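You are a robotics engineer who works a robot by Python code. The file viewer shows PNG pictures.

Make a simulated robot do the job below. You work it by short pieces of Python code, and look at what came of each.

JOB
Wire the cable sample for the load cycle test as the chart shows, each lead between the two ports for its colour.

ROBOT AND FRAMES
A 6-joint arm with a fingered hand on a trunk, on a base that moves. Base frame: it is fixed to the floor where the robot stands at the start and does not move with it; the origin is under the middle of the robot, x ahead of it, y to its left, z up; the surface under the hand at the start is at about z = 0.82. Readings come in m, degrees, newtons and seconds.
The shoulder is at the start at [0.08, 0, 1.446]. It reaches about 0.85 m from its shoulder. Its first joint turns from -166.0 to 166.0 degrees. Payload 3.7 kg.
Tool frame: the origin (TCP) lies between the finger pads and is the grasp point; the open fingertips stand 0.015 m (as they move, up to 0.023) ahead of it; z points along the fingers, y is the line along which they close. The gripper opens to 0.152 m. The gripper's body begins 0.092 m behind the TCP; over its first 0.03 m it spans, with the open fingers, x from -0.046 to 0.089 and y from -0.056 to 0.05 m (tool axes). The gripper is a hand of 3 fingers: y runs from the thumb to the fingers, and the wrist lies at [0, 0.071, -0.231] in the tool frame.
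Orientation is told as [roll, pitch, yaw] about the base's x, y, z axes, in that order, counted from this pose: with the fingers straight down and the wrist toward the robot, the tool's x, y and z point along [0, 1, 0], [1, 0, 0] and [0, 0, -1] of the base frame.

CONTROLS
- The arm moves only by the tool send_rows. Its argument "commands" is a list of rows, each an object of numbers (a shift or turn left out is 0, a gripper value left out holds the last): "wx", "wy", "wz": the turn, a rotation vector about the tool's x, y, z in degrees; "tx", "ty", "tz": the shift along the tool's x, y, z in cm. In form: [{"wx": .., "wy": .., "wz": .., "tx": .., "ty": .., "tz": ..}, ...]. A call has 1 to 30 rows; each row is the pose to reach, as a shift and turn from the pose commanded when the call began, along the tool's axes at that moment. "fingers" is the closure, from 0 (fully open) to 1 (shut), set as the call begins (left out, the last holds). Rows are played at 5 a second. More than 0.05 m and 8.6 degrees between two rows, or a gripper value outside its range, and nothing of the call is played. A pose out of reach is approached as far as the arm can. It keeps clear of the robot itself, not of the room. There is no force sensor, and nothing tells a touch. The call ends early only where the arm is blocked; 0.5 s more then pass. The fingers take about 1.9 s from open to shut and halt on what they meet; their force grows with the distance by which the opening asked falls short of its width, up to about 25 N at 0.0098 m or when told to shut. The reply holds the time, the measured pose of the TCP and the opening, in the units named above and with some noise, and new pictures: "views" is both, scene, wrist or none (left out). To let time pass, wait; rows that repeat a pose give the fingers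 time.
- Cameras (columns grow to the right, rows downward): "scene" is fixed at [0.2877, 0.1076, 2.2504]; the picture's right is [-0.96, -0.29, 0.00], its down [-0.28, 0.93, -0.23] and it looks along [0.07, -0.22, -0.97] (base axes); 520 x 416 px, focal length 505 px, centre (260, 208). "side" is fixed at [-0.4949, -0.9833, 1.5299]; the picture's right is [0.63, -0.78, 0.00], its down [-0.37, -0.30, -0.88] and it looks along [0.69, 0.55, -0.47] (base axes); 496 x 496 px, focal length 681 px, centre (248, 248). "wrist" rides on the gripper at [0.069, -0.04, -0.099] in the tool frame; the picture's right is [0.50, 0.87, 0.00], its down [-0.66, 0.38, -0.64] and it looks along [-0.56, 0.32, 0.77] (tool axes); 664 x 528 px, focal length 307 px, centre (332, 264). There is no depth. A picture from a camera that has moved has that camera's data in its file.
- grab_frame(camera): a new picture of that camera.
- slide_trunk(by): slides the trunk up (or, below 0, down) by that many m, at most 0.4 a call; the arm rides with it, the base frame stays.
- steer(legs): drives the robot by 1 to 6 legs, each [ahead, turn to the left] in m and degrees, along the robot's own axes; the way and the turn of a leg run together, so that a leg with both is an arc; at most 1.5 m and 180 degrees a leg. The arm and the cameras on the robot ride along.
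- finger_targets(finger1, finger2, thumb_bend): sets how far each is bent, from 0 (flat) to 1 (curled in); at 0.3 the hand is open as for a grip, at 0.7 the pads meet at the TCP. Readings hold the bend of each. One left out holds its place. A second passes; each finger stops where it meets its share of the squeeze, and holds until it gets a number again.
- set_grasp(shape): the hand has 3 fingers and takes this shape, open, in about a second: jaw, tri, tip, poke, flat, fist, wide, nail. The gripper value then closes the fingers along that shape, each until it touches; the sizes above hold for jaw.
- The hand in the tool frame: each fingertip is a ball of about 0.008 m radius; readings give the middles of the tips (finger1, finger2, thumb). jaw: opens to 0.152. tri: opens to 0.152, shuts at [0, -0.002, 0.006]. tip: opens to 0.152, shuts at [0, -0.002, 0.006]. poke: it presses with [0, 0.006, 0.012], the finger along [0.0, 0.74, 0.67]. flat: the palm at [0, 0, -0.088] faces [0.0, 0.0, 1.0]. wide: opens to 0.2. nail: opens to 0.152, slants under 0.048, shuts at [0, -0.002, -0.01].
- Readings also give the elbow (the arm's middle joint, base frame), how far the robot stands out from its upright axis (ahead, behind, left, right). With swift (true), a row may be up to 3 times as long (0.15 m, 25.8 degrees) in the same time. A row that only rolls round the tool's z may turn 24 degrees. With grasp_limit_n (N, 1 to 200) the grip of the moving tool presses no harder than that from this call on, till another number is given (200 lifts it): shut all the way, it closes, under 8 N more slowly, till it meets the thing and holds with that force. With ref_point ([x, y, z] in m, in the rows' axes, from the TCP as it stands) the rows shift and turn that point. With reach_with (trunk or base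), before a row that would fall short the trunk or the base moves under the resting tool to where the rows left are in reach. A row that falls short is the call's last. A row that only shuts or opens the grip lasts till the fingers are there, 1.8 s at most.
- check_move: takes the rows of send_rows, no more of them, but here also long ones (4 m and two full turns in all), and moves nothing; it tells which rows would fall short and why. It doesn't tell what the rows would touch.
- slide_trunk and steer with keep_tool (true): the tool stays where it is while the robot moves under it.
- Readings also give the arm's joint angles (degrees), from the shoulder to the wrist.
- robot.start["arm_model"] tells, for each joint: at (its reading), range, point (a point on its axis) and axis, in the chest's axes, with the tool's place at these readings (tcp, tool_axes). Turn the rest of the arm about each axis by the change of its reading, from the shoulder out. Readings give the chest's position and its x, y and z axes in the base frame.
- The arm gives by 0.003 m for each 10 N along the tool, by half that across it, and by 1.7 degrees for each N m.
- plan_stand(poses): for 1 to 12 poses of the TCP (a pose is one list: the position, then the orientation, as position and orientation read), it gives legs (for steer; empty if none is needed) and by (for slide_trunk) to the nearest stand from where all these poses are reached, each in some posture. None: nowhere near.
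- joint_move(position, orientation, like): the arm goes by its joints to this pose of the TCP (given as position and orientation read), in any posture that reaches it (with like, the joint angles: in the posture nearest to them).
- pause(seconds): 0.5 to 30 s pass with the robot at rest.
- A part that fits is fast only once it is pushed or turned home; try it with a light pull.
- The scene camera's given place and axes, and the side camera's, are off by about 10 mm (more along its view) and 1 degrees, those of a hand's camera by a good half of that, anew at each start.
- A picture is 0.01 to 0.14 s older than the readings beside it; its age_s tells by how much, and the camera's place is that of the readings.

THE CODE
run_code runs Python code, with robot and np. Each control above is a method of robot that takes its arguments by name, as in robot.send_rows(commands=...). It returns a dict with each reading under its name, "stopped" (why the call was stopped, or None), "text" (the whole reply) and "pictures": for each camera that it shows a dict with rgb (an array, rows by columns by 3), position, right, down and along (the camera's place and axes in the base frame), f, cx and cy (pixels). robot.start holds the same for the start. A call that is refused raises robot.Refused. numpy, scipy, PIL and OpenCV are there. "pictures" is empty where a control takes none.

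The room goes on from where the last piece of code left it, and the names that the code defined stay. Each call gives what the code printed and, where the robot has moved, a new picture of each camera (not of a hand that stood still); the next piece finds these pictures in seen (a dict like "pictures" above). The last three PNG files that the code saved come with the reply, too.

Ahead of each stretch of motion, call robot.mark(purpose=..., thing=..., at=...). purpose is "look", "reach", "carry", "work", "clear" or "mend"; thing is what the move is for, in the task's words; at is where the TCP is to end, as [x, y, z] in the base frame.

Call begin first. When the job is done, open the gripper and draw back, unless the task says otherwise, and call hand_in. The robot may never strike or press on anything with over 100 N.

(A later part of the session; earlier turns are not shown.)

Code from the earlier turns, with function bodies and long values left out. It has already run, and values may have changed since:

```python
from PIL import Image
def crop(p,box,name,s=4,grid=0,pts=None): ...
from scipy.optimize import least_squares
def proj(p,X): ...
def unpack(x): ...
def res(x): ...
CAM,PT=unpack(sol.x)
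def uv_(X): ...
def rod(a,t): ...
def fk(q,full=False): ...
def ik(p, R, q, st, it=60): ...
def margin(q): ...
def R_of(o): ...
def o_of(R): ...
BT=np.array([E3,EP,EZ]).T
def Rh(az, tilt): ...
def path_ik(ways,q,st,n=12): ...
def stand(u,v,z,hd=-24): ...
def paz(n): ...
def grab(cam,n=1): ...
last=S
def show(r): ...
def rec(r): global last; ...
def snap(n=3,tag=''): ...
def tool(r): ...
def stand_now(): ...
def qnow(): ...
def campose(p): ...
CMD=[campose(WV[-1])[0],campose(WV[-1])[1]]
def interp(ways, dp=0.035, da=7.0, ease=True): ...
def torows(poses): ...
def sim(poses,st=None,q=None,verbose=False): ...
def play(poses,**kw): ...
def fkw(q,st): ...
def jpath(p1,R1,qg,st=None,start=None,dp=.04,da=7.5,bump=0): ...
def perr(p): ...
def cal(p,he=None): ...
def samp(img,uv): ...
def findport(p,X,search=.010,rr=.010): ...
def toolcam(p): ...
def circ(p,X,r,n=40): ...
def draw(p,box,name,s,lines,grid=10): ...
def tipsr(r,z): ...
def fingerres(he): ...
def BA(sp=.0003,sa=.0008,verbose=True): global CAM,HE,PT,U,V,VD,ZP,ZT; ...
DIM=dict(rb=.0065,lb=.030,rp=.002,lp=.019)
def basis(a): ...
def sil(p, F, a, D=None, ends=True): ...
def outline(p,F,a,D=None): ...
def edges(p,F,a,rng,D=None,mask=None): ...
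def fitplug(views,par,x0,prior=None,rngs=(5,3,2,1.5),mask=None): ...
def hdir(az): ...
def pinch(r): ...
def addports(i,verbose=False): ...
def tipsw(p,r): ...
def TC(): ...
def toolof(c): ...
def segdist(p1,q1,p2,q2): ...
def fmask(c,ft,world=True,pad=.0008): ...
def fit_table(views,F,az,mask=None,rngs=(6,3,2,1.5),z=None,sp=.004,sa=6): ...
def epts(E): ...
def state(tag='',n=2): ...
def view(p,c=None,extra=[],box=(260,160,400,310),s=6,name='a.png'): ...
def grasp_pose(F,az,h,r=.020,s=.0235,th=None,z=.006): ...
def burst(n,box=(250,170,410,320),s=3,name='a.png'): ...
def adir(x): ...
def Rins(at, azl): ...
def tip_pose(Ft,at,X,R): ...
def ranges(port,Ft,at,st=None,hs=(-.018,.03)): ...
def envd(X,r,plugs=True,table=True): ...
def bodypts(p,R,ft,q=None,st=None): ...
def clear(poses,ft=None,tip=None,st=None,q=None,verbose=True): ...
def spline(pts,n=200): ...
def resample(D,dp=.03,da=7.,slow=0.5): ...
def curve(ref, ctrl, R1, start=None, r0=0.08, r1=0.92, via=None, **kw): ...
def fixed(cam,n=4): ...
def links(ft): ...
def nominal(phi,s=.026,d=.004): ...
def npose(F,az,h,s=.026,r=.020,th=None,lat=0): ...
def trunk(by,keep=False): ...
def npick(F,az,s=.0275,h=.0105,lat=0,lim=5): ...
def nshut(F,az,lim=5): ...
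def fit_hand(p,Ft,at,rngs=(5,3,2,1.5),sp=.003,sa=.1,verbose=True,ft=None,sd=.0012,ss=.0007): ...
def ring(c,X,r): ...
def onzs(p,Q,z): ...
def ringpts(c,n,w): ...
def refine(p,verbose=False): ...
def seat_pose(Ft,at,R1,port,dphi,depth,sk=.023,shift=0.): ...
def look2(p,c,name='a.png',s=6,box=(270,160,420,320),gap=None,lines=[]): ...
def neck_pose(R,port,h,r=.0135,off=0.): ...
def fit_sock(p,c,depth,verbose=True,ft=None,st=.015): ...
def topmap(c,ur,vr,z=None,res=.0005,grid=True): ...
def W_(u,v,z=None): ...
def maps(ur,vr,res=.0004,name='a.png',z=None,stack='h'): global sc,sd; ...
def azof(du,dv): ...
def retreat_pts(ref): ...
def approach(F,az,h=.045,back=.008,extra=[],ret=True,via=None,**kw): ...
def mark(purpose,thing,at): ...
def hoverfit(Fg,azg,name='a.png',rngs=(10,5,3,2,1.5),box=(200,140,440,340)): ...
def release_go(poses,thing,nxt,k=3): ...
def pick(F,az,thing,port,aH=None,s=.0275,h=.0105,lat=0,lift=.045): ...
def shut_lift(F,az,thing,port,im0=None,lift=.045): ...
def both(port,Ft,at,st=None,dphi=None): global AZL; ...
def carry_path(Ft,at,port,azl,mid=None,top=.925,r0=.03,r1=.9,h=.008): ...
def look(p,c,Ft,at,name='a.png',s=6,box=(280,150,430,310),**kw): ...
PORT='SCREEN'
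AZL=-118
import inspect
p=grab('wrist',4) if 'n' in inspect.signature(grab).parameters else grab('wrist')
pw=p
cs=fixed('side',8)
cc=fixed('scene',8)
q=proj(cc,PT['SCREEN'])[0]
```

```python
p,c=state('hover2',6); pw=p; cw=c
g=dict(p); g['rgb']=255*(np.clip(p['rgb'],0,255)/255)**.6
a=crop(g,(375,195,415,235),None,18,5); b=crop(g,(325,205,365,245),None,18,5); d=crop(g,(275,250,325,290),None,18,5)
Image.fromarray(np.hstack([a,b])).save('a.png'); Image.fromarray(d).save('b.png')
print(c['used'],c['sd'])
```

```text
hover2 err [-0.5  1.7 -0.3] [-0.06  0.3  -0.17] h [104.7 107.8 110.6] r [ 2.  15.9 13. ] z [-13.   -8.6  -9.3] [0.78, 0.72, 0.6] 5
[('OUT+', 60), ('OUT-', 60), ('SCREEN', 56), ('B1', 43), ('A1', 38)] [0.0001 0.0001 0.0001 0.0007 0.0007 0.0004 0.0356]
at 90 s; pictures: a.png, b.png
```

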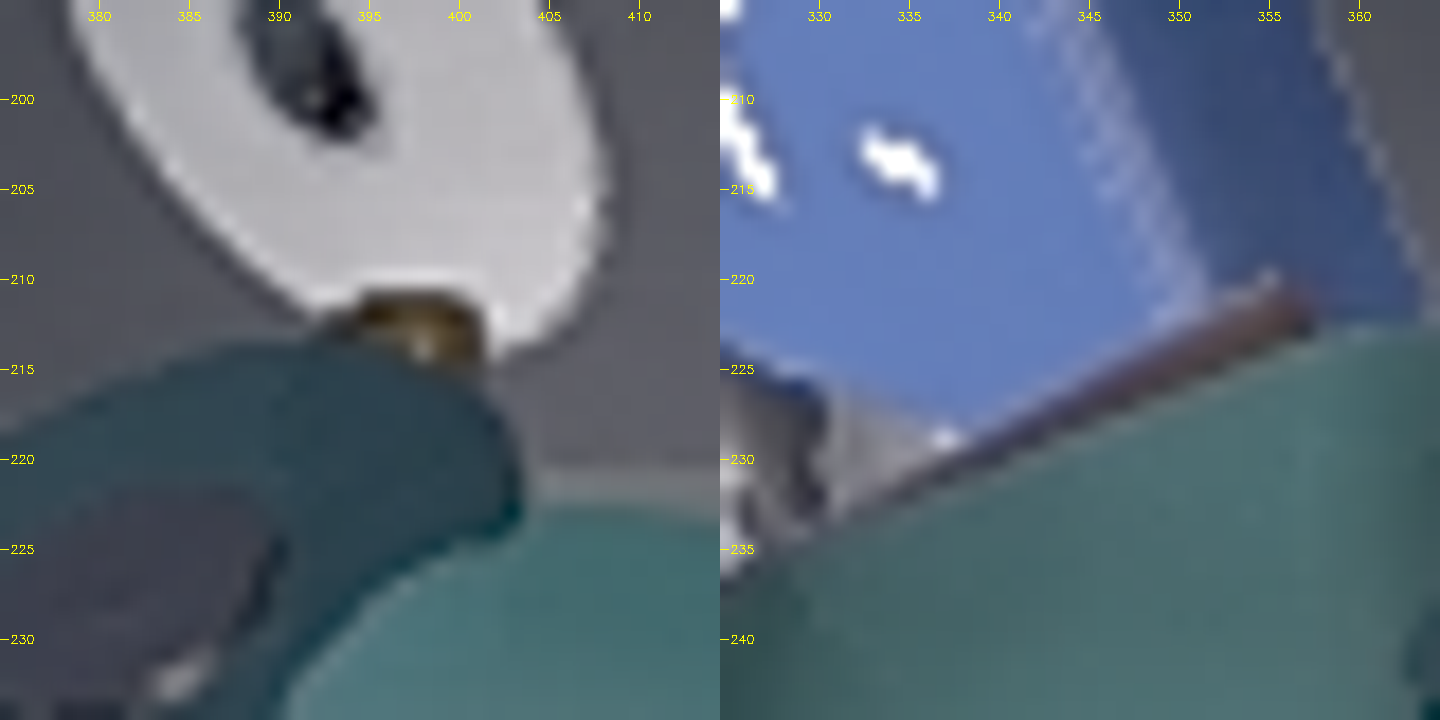

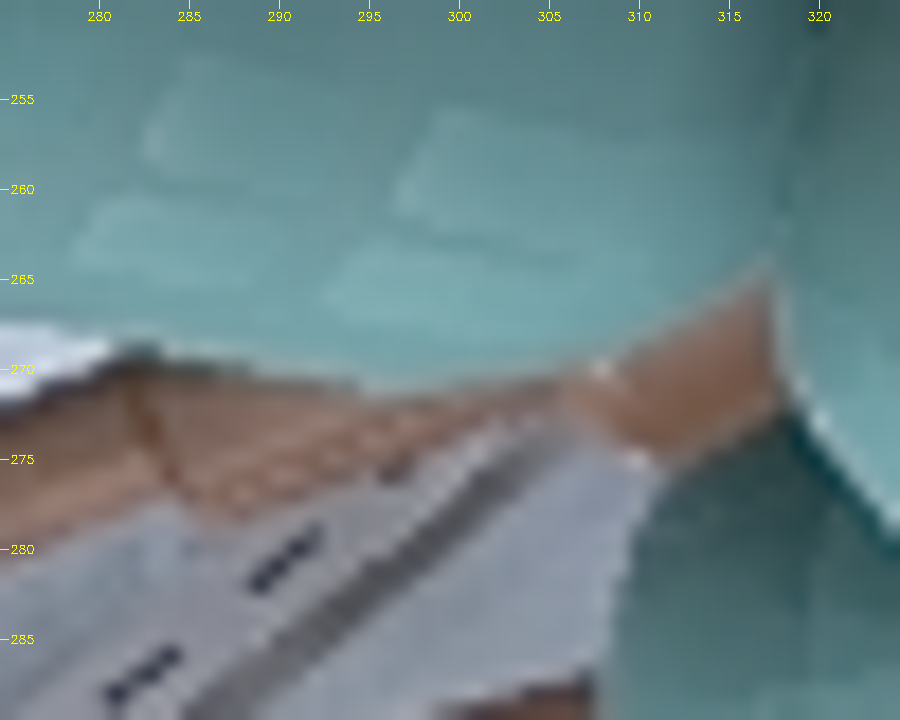

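```python
t=TC(); ft=np.array(last['fingertips'])
up=np.array([(340,228.3),(346,225.3),(352,222.2)])+.5; lo=np.array([(312,275.2),(317,272.7)])+.5
cf=np.array([356.2,220.3])+.5; cr=np.array([310.8,275.5])+.5; tp=np.array([397.2,214.9])+.5
def silline(F,a,sg,r=.0065):
    w=t['position']-F; wp=w-(w@a)*a; d=np.linalg.norm(wp); e1=wp/d; e2=np.cross(a,e1); c_=r/d; n=c_*e1+sg*np.sqrt(1-c_*c_)*e2
    return proj(t,np.array([F+r*n,F-a*DIM['lb']+r*n]))
def ld(L,Q): d=L[0]-L[1]; d/=np.linalg.norm(d); return (Q-L[0])@np.array([-d[1],d[0]])
def dist(F,a,X): w=X-F; return np.linalg.norm(w-(w@a)*a)
def res(x,pin=1):
    F,a=x[:3],adir(x[3:]); Ls=sorted([silline(F,a,1),silline(F,a,-1)],key=lambda L:L[0,1])
    r=[ld(Ls[0],up)/.4,ld(Ls[1],lo)/.5,(Ls[0][0]-cf)/.8,(Ls[1][1]-cr)/.8,(proj(t,F+a*(DIM['lp']-.0019))[0]-tp)/.5]
    r.append(pin*np.array([(dist(F,a,ft[1])-dist(F,a,ft[2]))/.001,((dist(F,a,ft[1])+dist(F,a,ft[2]))/2-.0138)/.0012]))
    return np.concatenate(r)
for pin in (0,1):
  for ph,yw in [(52,8),(65,20),(60,-10)]:
    x0=np.r_[BT@np.array([.0093,.0054,.0133]),np.radians([ph,yw])]
    s=least_squares(res,x0,x_scale=[.001]*3+[.02]*2,args=(pin,)); x=s.x; F,a=x[:3],adir(x[3:]); m=(ft[1]+ft[2])/2; w=m-F
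    a_,R=toolof(cw); T=a_+R@(F+a*DIM['lp']); cov=np.linalg.inv(s.jac.T@s.jac)
    print(pin,'cost',round(s.cost,1),(F@BT*1000).round(1),np.degrees(x[3:]).round(1),'s',round(-w@a*1000,1),'d',round(np.linalg.norm(w-(w@a)*a)*1000,1),[round(dist(F,a,f)*1000,1) for f in ft],'tip-hole',((T-PT[PORT])*1000).round(1),'axis',(R@a).round(3),'sd',(np.sqrt(np.diag(cov))*[1000,1000,1000,57,57]).round(1))
print(s.fun.round(1))
Fm,am=F,a
Fw,aw=a_+R@F,R@a
view(pw,extra=outline(t,F,a),box=(270,160,430,320),s=6,name='a.png')
q=proj(cc,PT['SCREEN'])[0]
draw(cc,(q[0]-25,q[1]-25,q[0]+25,q[1]+25),'b.png',18,outline(cc,Fw,aw)+[(proj(cc,np.array([Fw-aw*.029,Fw-aw*.044])),(0,255,0))]+[(circ(cc,a_+R@f,.008),(0,255,255)) for f in ft])
```

```text
0 cost 0.9 [14.5  3.   4. ] [79.1  5. ] s 23.8 d 8.6 [np.float64(14.4), np.float64(15.2), np.float64(15.3)] tip-hole [ -4.9 -17.   11.8] axis [-0.134 -0.438 -0.889] sd [0.5 0.6 1.2 4.7 3.1]
0 cost 0.9 [14.5  3.   4. ] [79.1  5. ] s 23.8 d 8.6 [np.float64(14.4), np.float64(15.2), np.float64(15.3)] tip-hole [ -4.9 -17.   11.8] axis [-0.134 -0.438 -0.889] sd [0.5 0.6 1.2 4.7 3.1]
0 cost 0.9 [14.5  3.   4. ] [79.1  5. ] s 23.8 d 8.6 [np.float64(14.4), np.float64(15.2), np.float64(15.3)] tip-hole [ -4.9 -17.   11.8] axis [-0.134 -0.438 -0.889] sd [0.5 0.6 1.2 4.7 3.1]
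1 cost 1.5 [14.6  3.   4. ] [78.5  5.3] s 23.9 d 8.4 [np.float64(14.2), np.float64(15.2), np.float64(15.0)] tip-hole [ -5.  -16.9  11.7] axis [-0.136 -0.428 -0.893] sd [0.5 0.6 1.2 3.1 2. ]
1 cost 1.5 [14.6  3.   4. ] [78.5  5.3] s 23.9 d 8.4 [np.float64(14.2), np.float64(15.2), np.float64(15.0)] tip-hole [ -5.  -16.9  11.7] axis [-0.136 -0.428 -0.893] sd [0.5 0.6 1.2 3.1 2. ]
1 cost 1.5 [14.6  3.   4. ] [78.5  5.3] s 23.9 d 8.4 [np.float64(14.2), np.float64(15.2), np.float64(15.0)] tip-hole [ -5.  -16.9  11.7] axis [-0.136 -0.428 -0.893] sd [0.5 0.6 1.2 3.1 2. ]
[ 0.1  0.4  0.4 -0.3 -0.2 -0.2 -0.5  0.5  0.3  0.2  0.8  0.3  1.1]
at 90 s; pictures: a.png, b.png
```

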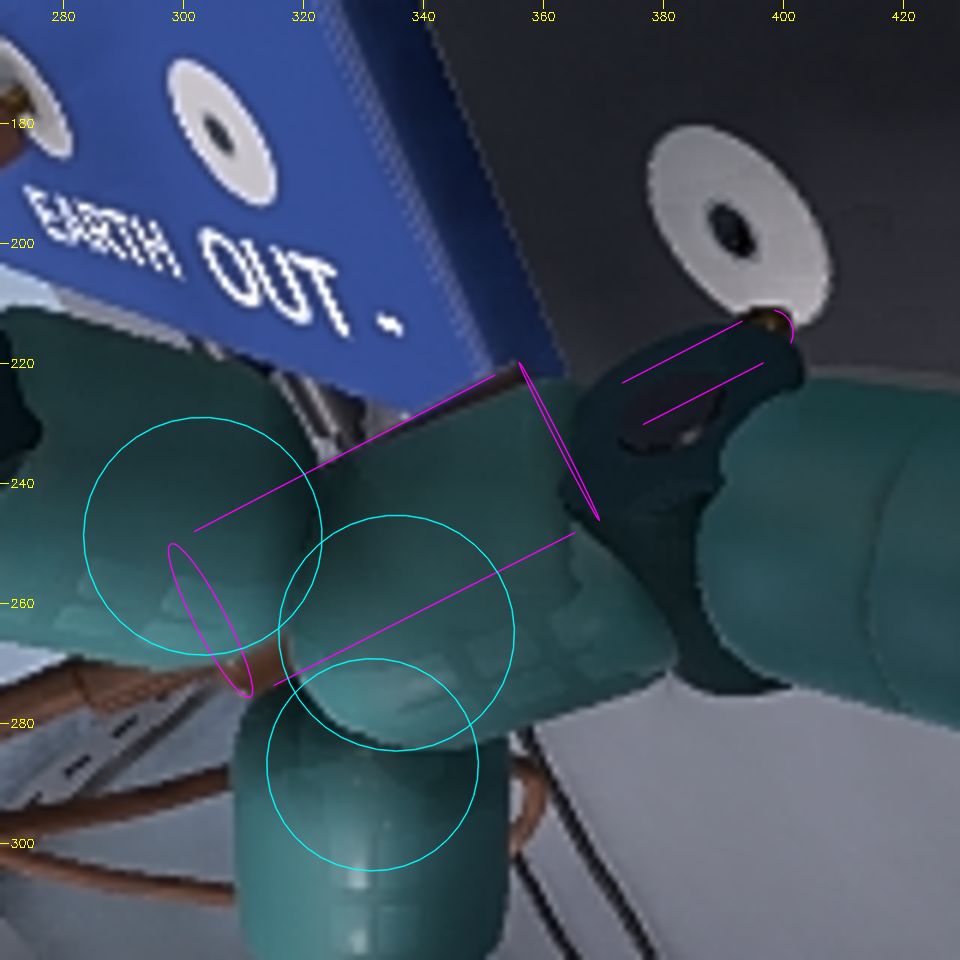

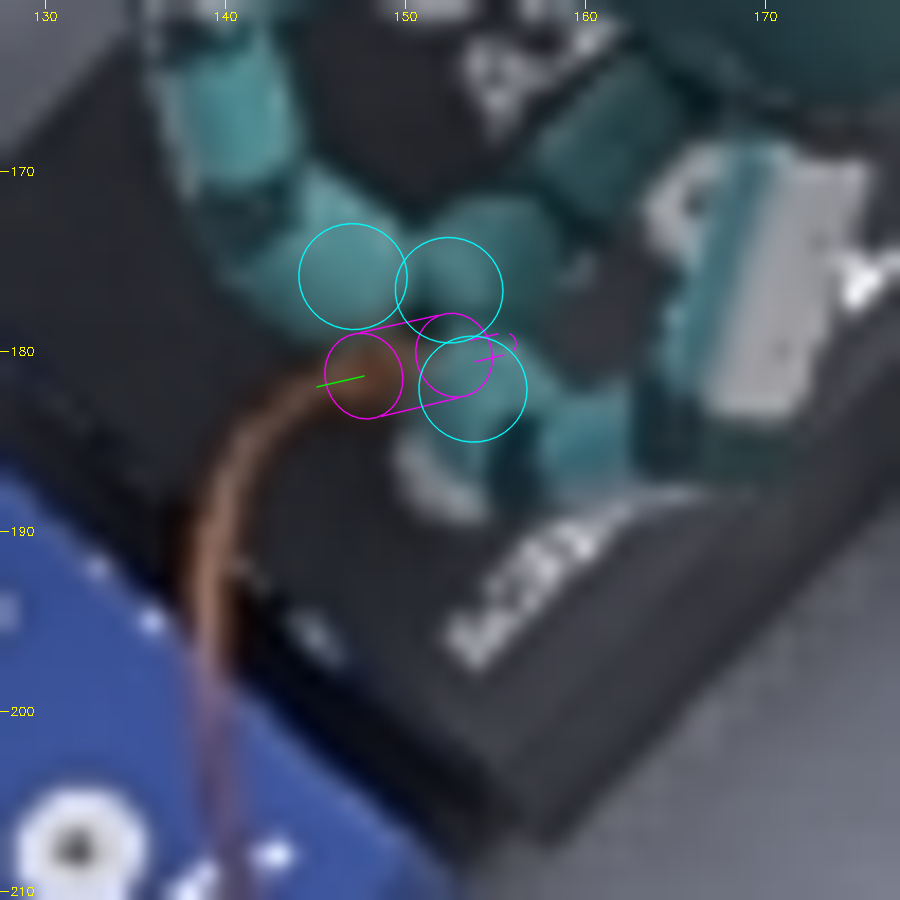

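```python
Ft,at=Fm.copy(),am.copy()
def pivot(Ft,at,ft,ang):
    # the plug turned in the pinch by ang degrees toward the hand's axis
    ft=np.array(ft); k=ft[1]-ft[2]; k/=np.linalg.norm(k); m=(ft[1]+ft[2])/2; K=Ft+at*((m-Ft)@at); C=K+(m-K)*.44
    Rr=rod(k,np.radians(ang))
    if (Rr@at)[2]<at[2] and ang>0 or (Rr@at)[2]>at[2] and ang<0: Rr=Rr.T
    return C+Rr@(Ft-C),Rr@at
def lt_pose(Ft,at,ft,lean,tilt,depth,port=None):
    phi=np.degrees(np.arccos(at[2])); _,a0=pivot(Ft,at,ft,phi-lean); R=Rins(a0,AZL); F1,a1=pivot(Ft,at,ft,phi-lean-tilt)
    return tip_pose(F1,a1,PT[port or PORT]+[0,0,-depth],R)
ft0=np.array(last['fingertips'])
seq=[(46,32.5,-.003),(46,32.5,.0015),(45,24,.0028),(43,15,.004),(41,7,.006),(38,0,.008),(33,0,.010),(29,0,.012),(28,0,.016)]
for s_ in seq:
    po=lt_pose(Ft,at,ft0,*s_); print(s_,((po[0]-CMD[0])*1000).round(1),end=' '); clear([po])
clear([tuple(CMD)])
```

```text
(46, 32.5, -0.003) [  8.6  20.1 -10.7] rows 1 ik err 0.0 margin 30.0 at 0 maxdq 0 | [('f1', 'box', 14, 0), ('f2', 'box', 33, 0), ('f3', 'box', 34, 0), ('cam', 'chart', 53, 0), ('cam', 'box', 62, 0), ('palm', 'box', 64, 0), ('f1', 'table', 70, 0)]
(46, 32.5, 0.0015) [  8.6  20.1 -15.2] rows 1 ik err 0.0 margin 31.1 at 0 maxdq 0 | [('f1', 'box', 10, 0), ('f2', 'box', 29, 0), ('f3', 'box', 30, 0), ('cam', 'chart', 52, 0), ('cam', 'box', 57, 0), ('palm', 'box', 60, 0), ('f1', 'table', 66, 0)]
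(45, 24, 0.0028) [  5.7  14.8 -13.9] rows 1 ik err 0.0 margin 30.3 at 0 maxdq 0 | [('f1', 'box', 12, 0), ('f2', 'box', 30, 0), ('f3', 'box', 31, 0), ('cam', 'chart', 53, 0), ('cam', 'box', 61, 0), ('palm', 'box', 62, 0), ('f1', 'table', 68, 0)]
(43, 15, 0.004) [  2.4   8.9 -13.4] rows 1 ik err 0.0 margin 28.9 at 0 maxdq 0 | [('f1', 'box', 15, 0), ('f2', 'box', 31, 0), ('f3', 'box', 32, 0), ('cam', 'chart', 55, 0), ('cam', 'box', 65, 0), ('palm', 'box', 66, 0), ('f1', 'table', 71, 0)]
(41, 7, 0.006) [ -0.5   3.4 -14.6] rows 1 ik err 0.0 margin 28.1 at 0 maxdq 0 | [('f1', 'box', 15, 0), ('f2', 'box', 29, 0), ('f3', 'box', 30, 0), ('cam', 'chart', 56, 0), ('palm', 'box', 67, 0), ('cam', 'box', 67, 0), ('f1', 'table', 71, 0)]
(38, 0, 0.008) [ -3.1  -1.6 -16.6] rows 1 ik err 0.0 margin 26.8 at 0 maxdq 0 | [('f1', 'box', 15, 0), ('f2', 'box', 27, 0), ('f3', 'box', 28, 0), ('cam', 'chart', 57, 0), ('palm', 'box', 69, 0), ('f1', 'table', 71, 0), ('cam', 'box', 71, 0)]
(33, 0, 0.01) [ -3.4  -2.3 -18.2] rows 1 ik err 0.0 margin 24.1 at 0 maxdq 0 | [('f1', 'box', 16, 0), ('f2', 'box', 25, 0), ('f3', 'box', 27, 0), ('cam', 'chart', 59, 0), ('f1', 'table', 72, 0), ('palm', 'box', 73, 0), ('cam', 'box', 78, 0)]
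(29, 0, 0.012) [ -3.6  -2.8 -19.9] rows 1 ik err 0.0 margin 22.4 at 0 maxdq 0 | [('f1', 'box', 17, 0), ('f2', 'box', 24, 0), ('f3', 'box', 25, 0), ('cam', 'chart', 61, 0), ('f1', 'table', 72, 0), ('palm', 'box', 76, 0), ('f2', 'table', 79, 0)]
(28, 0, 0.016) [ -3.7  -2.9 -23.8] rows 1 ik err 0.0 margin 22.6 at 0 maxdq 0 | [('f1', 'box', 13, 0), ('f2', 'box', 20, 0), ('f3', 'box', 21, 0), ('cam', 'chart', 60, 0), ('f1', 'table', 69, 0), ('palm', 'box', 73, 0), ('f2', 'table', 75, 0)]
rows 1 ik err 0.0 margin 42.1 at 0 maxdq 0 | [('f1', 'box', 18, 0), ('f2', 'box', 43, 0), ('f3', 'box', 46, 0), ('cam', 'chart', 51, 0), ('palm', 'box', 65, 0), ('cam', 'box', 66, 0), ('f1', 'table', 74, 0)]
at 90 s; pictures: none, as the robot has not moved
```

```python
po=lt_pose(Ft,at,ft0,46,32.5,-.0035)
mark('carry','brown lead plug into SCREEN',po[0])
mid=((CMD[0]+po[0])/2+[0,0,.002],interp([(po[0],po[1],.014)])[0][1])
poses=interp([(po[0],po[1],.009)]); clear(poses)
r=play(poses); p,c=state('over',4); a_,R=toolof(c)
T=a_+R@(Ft+at*DIM['lp']); print(((T-PT[PORT])*1000).round(1))
box=(350,180,440,250)
im=view(p,extra=outline(TC(),Ft,at)+[(ring(c,PT[PORT],.0025),(255,255,0)),(ring(c,PT[PORT],.0095),(255,255,0))],box=box,s=8,name=None)
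Image.fromarray(np.hstack([im,crop(p,box,None,8,10)])).save('a.png')
cs=fixed('side',8); q=proj(cs,PT['SCREEN'])[0]
draw(cs,(q[0]-25,q[1]-35,q[0]+25,q[1]+10),'b.png',18,outline(cs,a_+R@Ft,R@at))
```

```text
rows 3 ik err 0.0 margin 29.9 at 2 maxdq 4.2 | [('f1', 'box', 15, 2), ('f2', 'box', 34, 2), ('f3', 'box', 35, 2), ('cam', 'chart', 52, 0), ('cam', 'box', 62, 2), ('palm', 'box', 65, 2), ('f1', 'table', 71, 2)]
over err [ 0.4  1.1 -0.2] [ 0.   -0.07 -0.22] h [95.8 98.9 99.9] r [ 2.  15.9 13. ] z [-13.   -8.6  -9.3] [0.78, 0.72, 0.6] 5
[0.3 1.1 3.3]
at 92 s; pictures: scene, wrist, side, a.png, b.png
```

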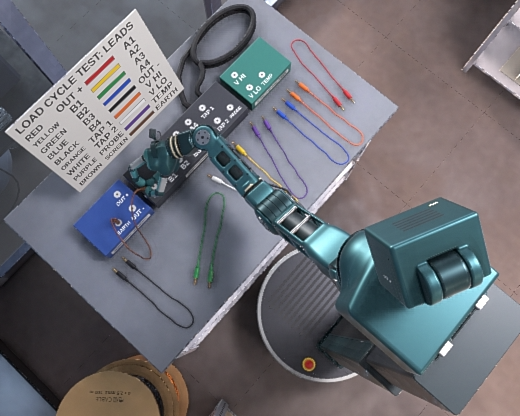

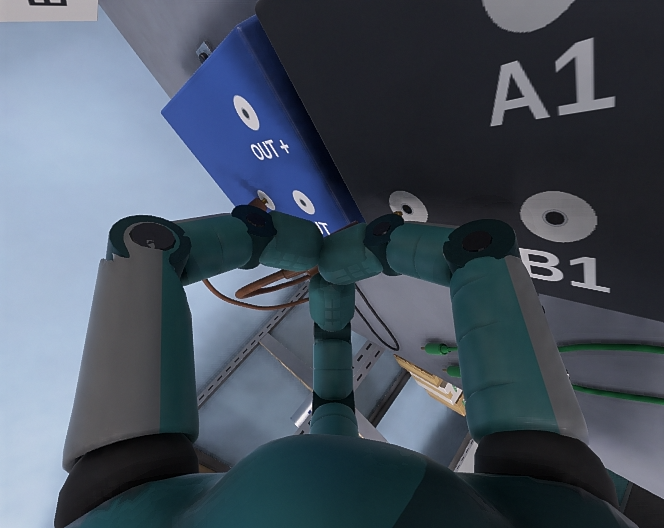

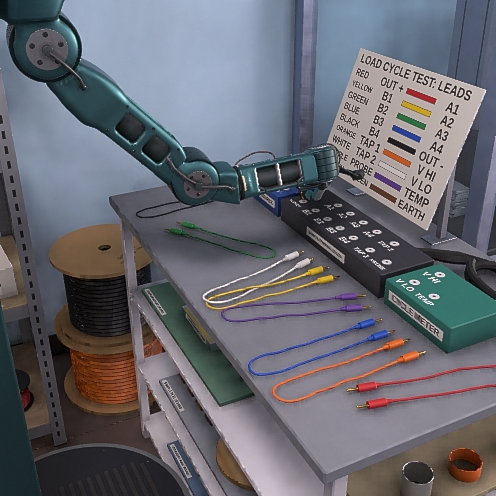

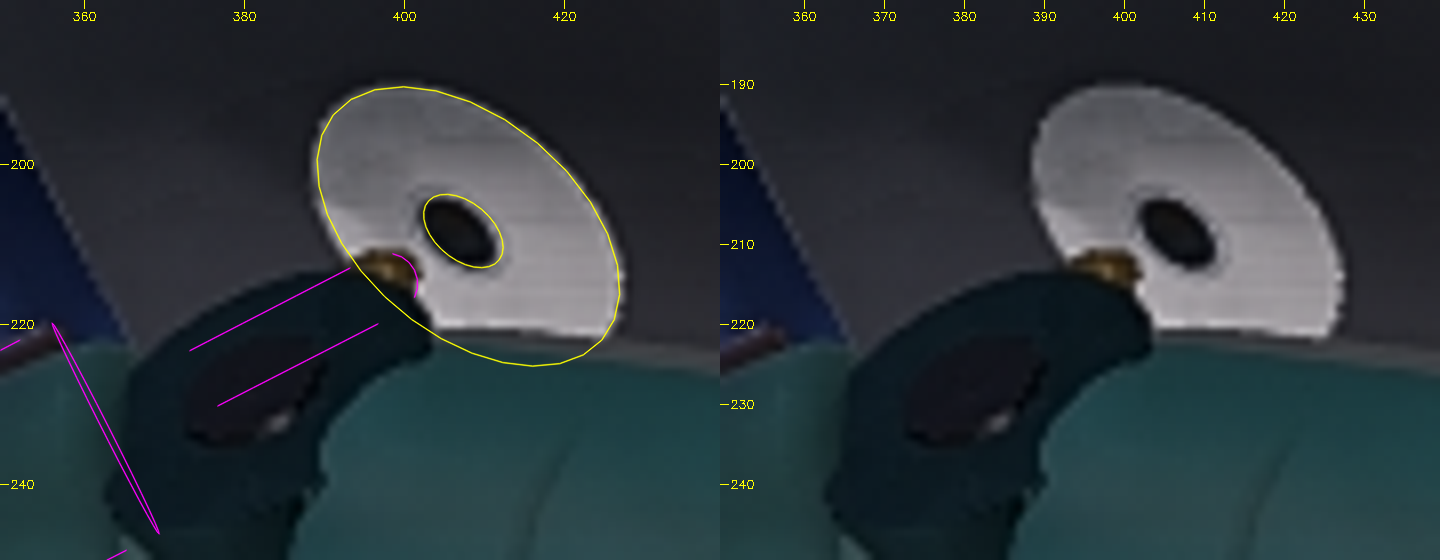

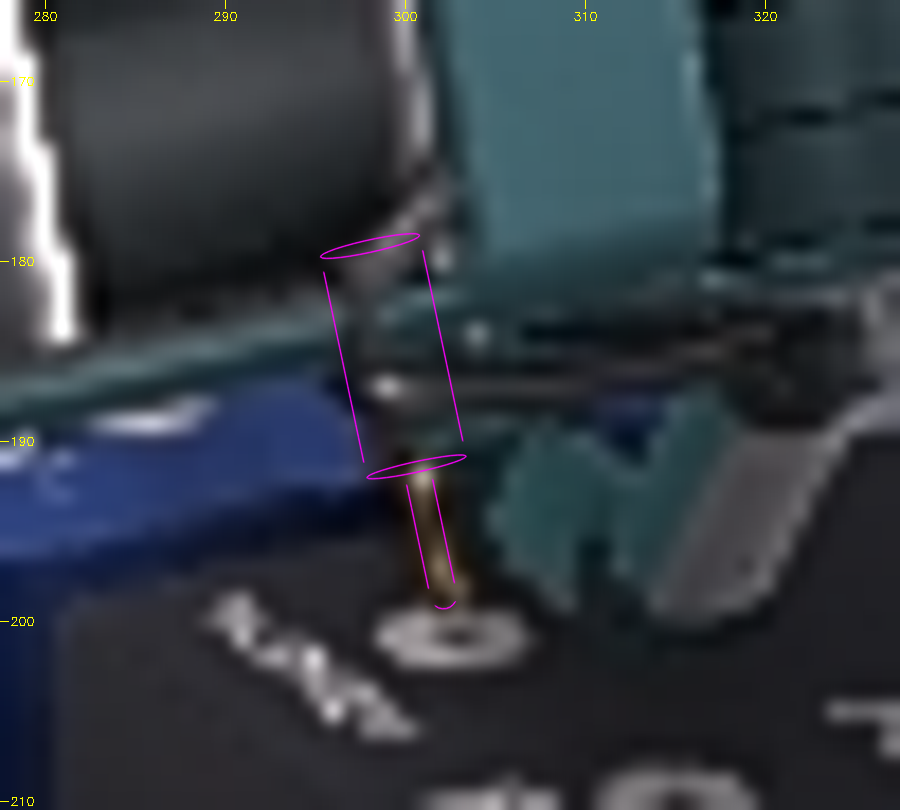

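```python
sh=np.array([-.0004,-.0012,0])
seq=[(46,32.5,-.001),(46,32,.0008),(46,30,.0018),(45.5,27,.0024),(45,23,.003),(44,19,.0036)]
poses=[(lambda po:(po[0]+sh,po[1]))(lt_pose(Ft,at,ft0,*s_)) for s_ in seq]
mark('work','brown lead plug into SCREEN',poses[-1][0])
r=play(poses); p,c=state('in',4); a_,R=toolof(c)
F1,a1=pivot(Ft,at,ft0,78.5-63)
box=(280,170,440,290)
im=view(p,extra=outline(TC(),F1,a1)+[(ring(c,PT[PORT],.0025),(255,255,0)),(ring(c,PT[PORT],.0095),(255,255,0))],box=box,s=5,name=None)
Image.fromarray(np.hstack([im,crop(p,box,None,5,10)])).save('a.png')
cs=fixed('side',8); q=proj(cs,PT['SCREEN'])[0]
draw(cs,(q[0]-25,q[1]-35,q[0]+25,q[1]+10),'b.png',18,outline(cs,a_+R@F1,R@a1))
```

```text
in err [ 0.   1.5 -0.1] [ 0.13  0.16 -0.29] h [91.1 96.8 96.6] r [ 3.9 16.2 13. ] z [-12.3  -9.7  -9.3] [0.78, 0.72, 0.6] 5
at 95 s; pictures: scene, wrist, side, a.png, b.png
```

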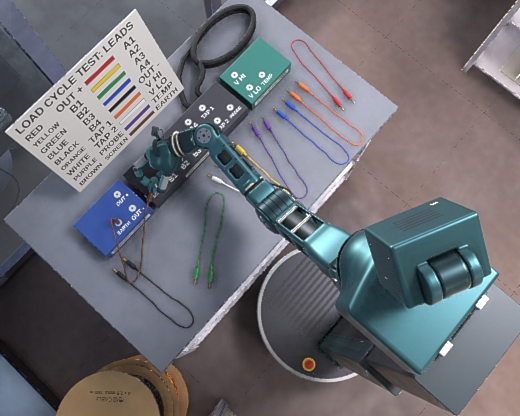

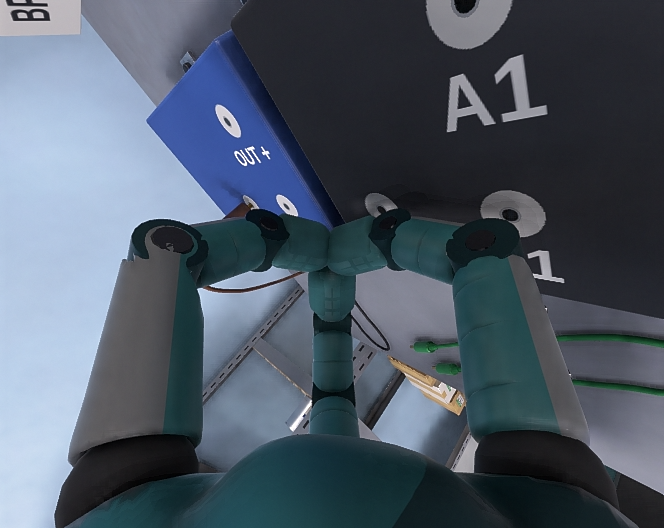

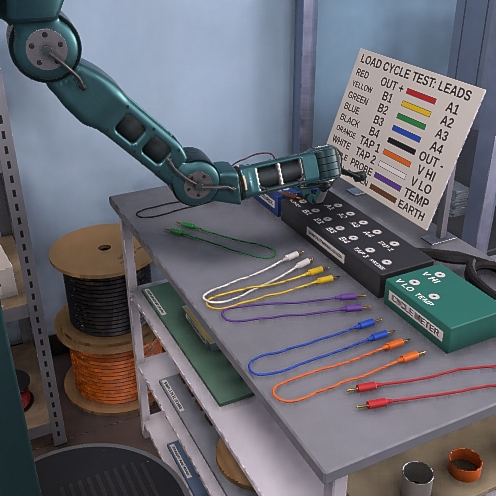

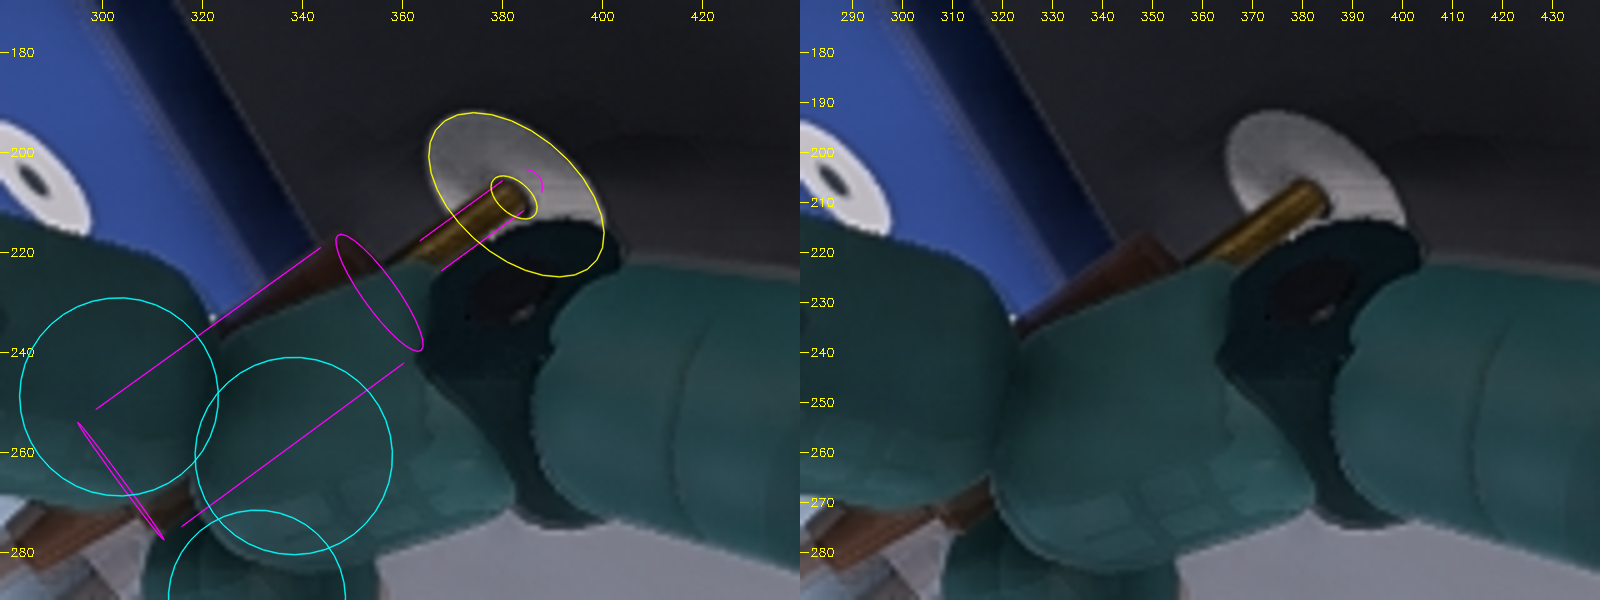

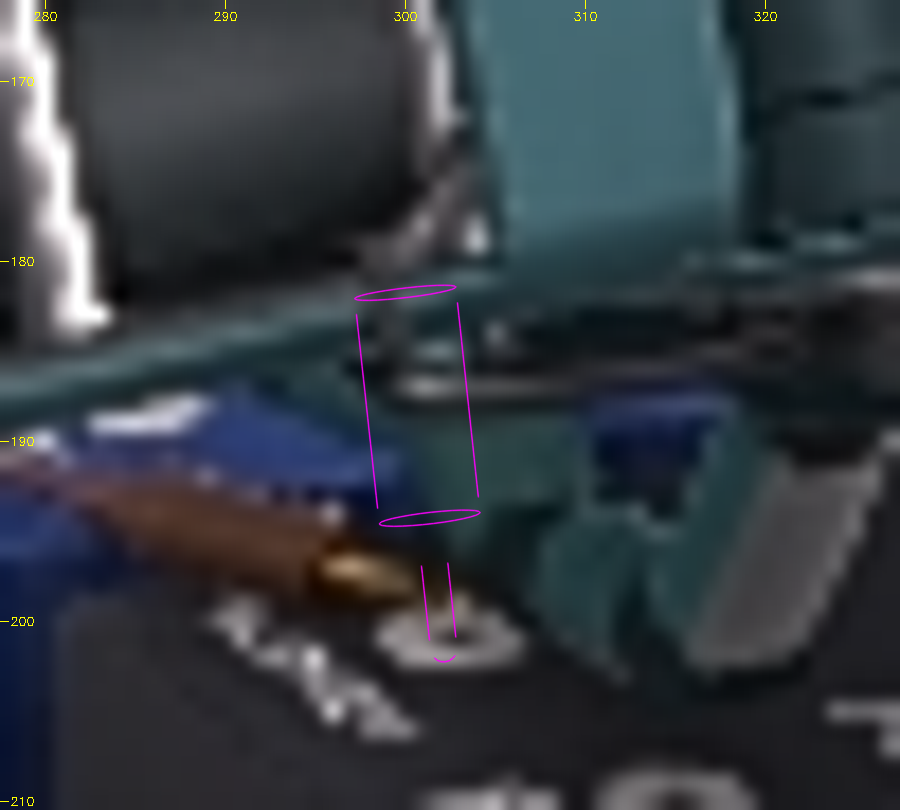

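```python
r=robot.pause(seconds=.5); rec(r)
cs=fixed('side',6); cc=fixed('scene',6); p,c=state('after',2)
q=proj(cs,PT['SCREEN'])[0]; crop(cs,(q[0]-110,q[1]-60,q[0]+40,q[1]+50),'b.png',7,10)
q=proj(cc,PT['SCREEN'])[0]; crop(cc,(q[0]-70,q[1]-25,q[0]+60,q[1]+125),'c.png',7,10)
crop(p,(150,120,480,400),'a.png',3,20)
```

```text
after err [ 0.2  1.5 -0.4] [ 0.13  0.18 -0.29] h [86.9 94.2 93.9] r [5.9 9.4 7.9] z [-8.8 -8.9 -8.3] [0.76, 0.74, 0.87] 5
at 96 s; pictures: scene, wrist, side, b.png, c.png, a.png
```

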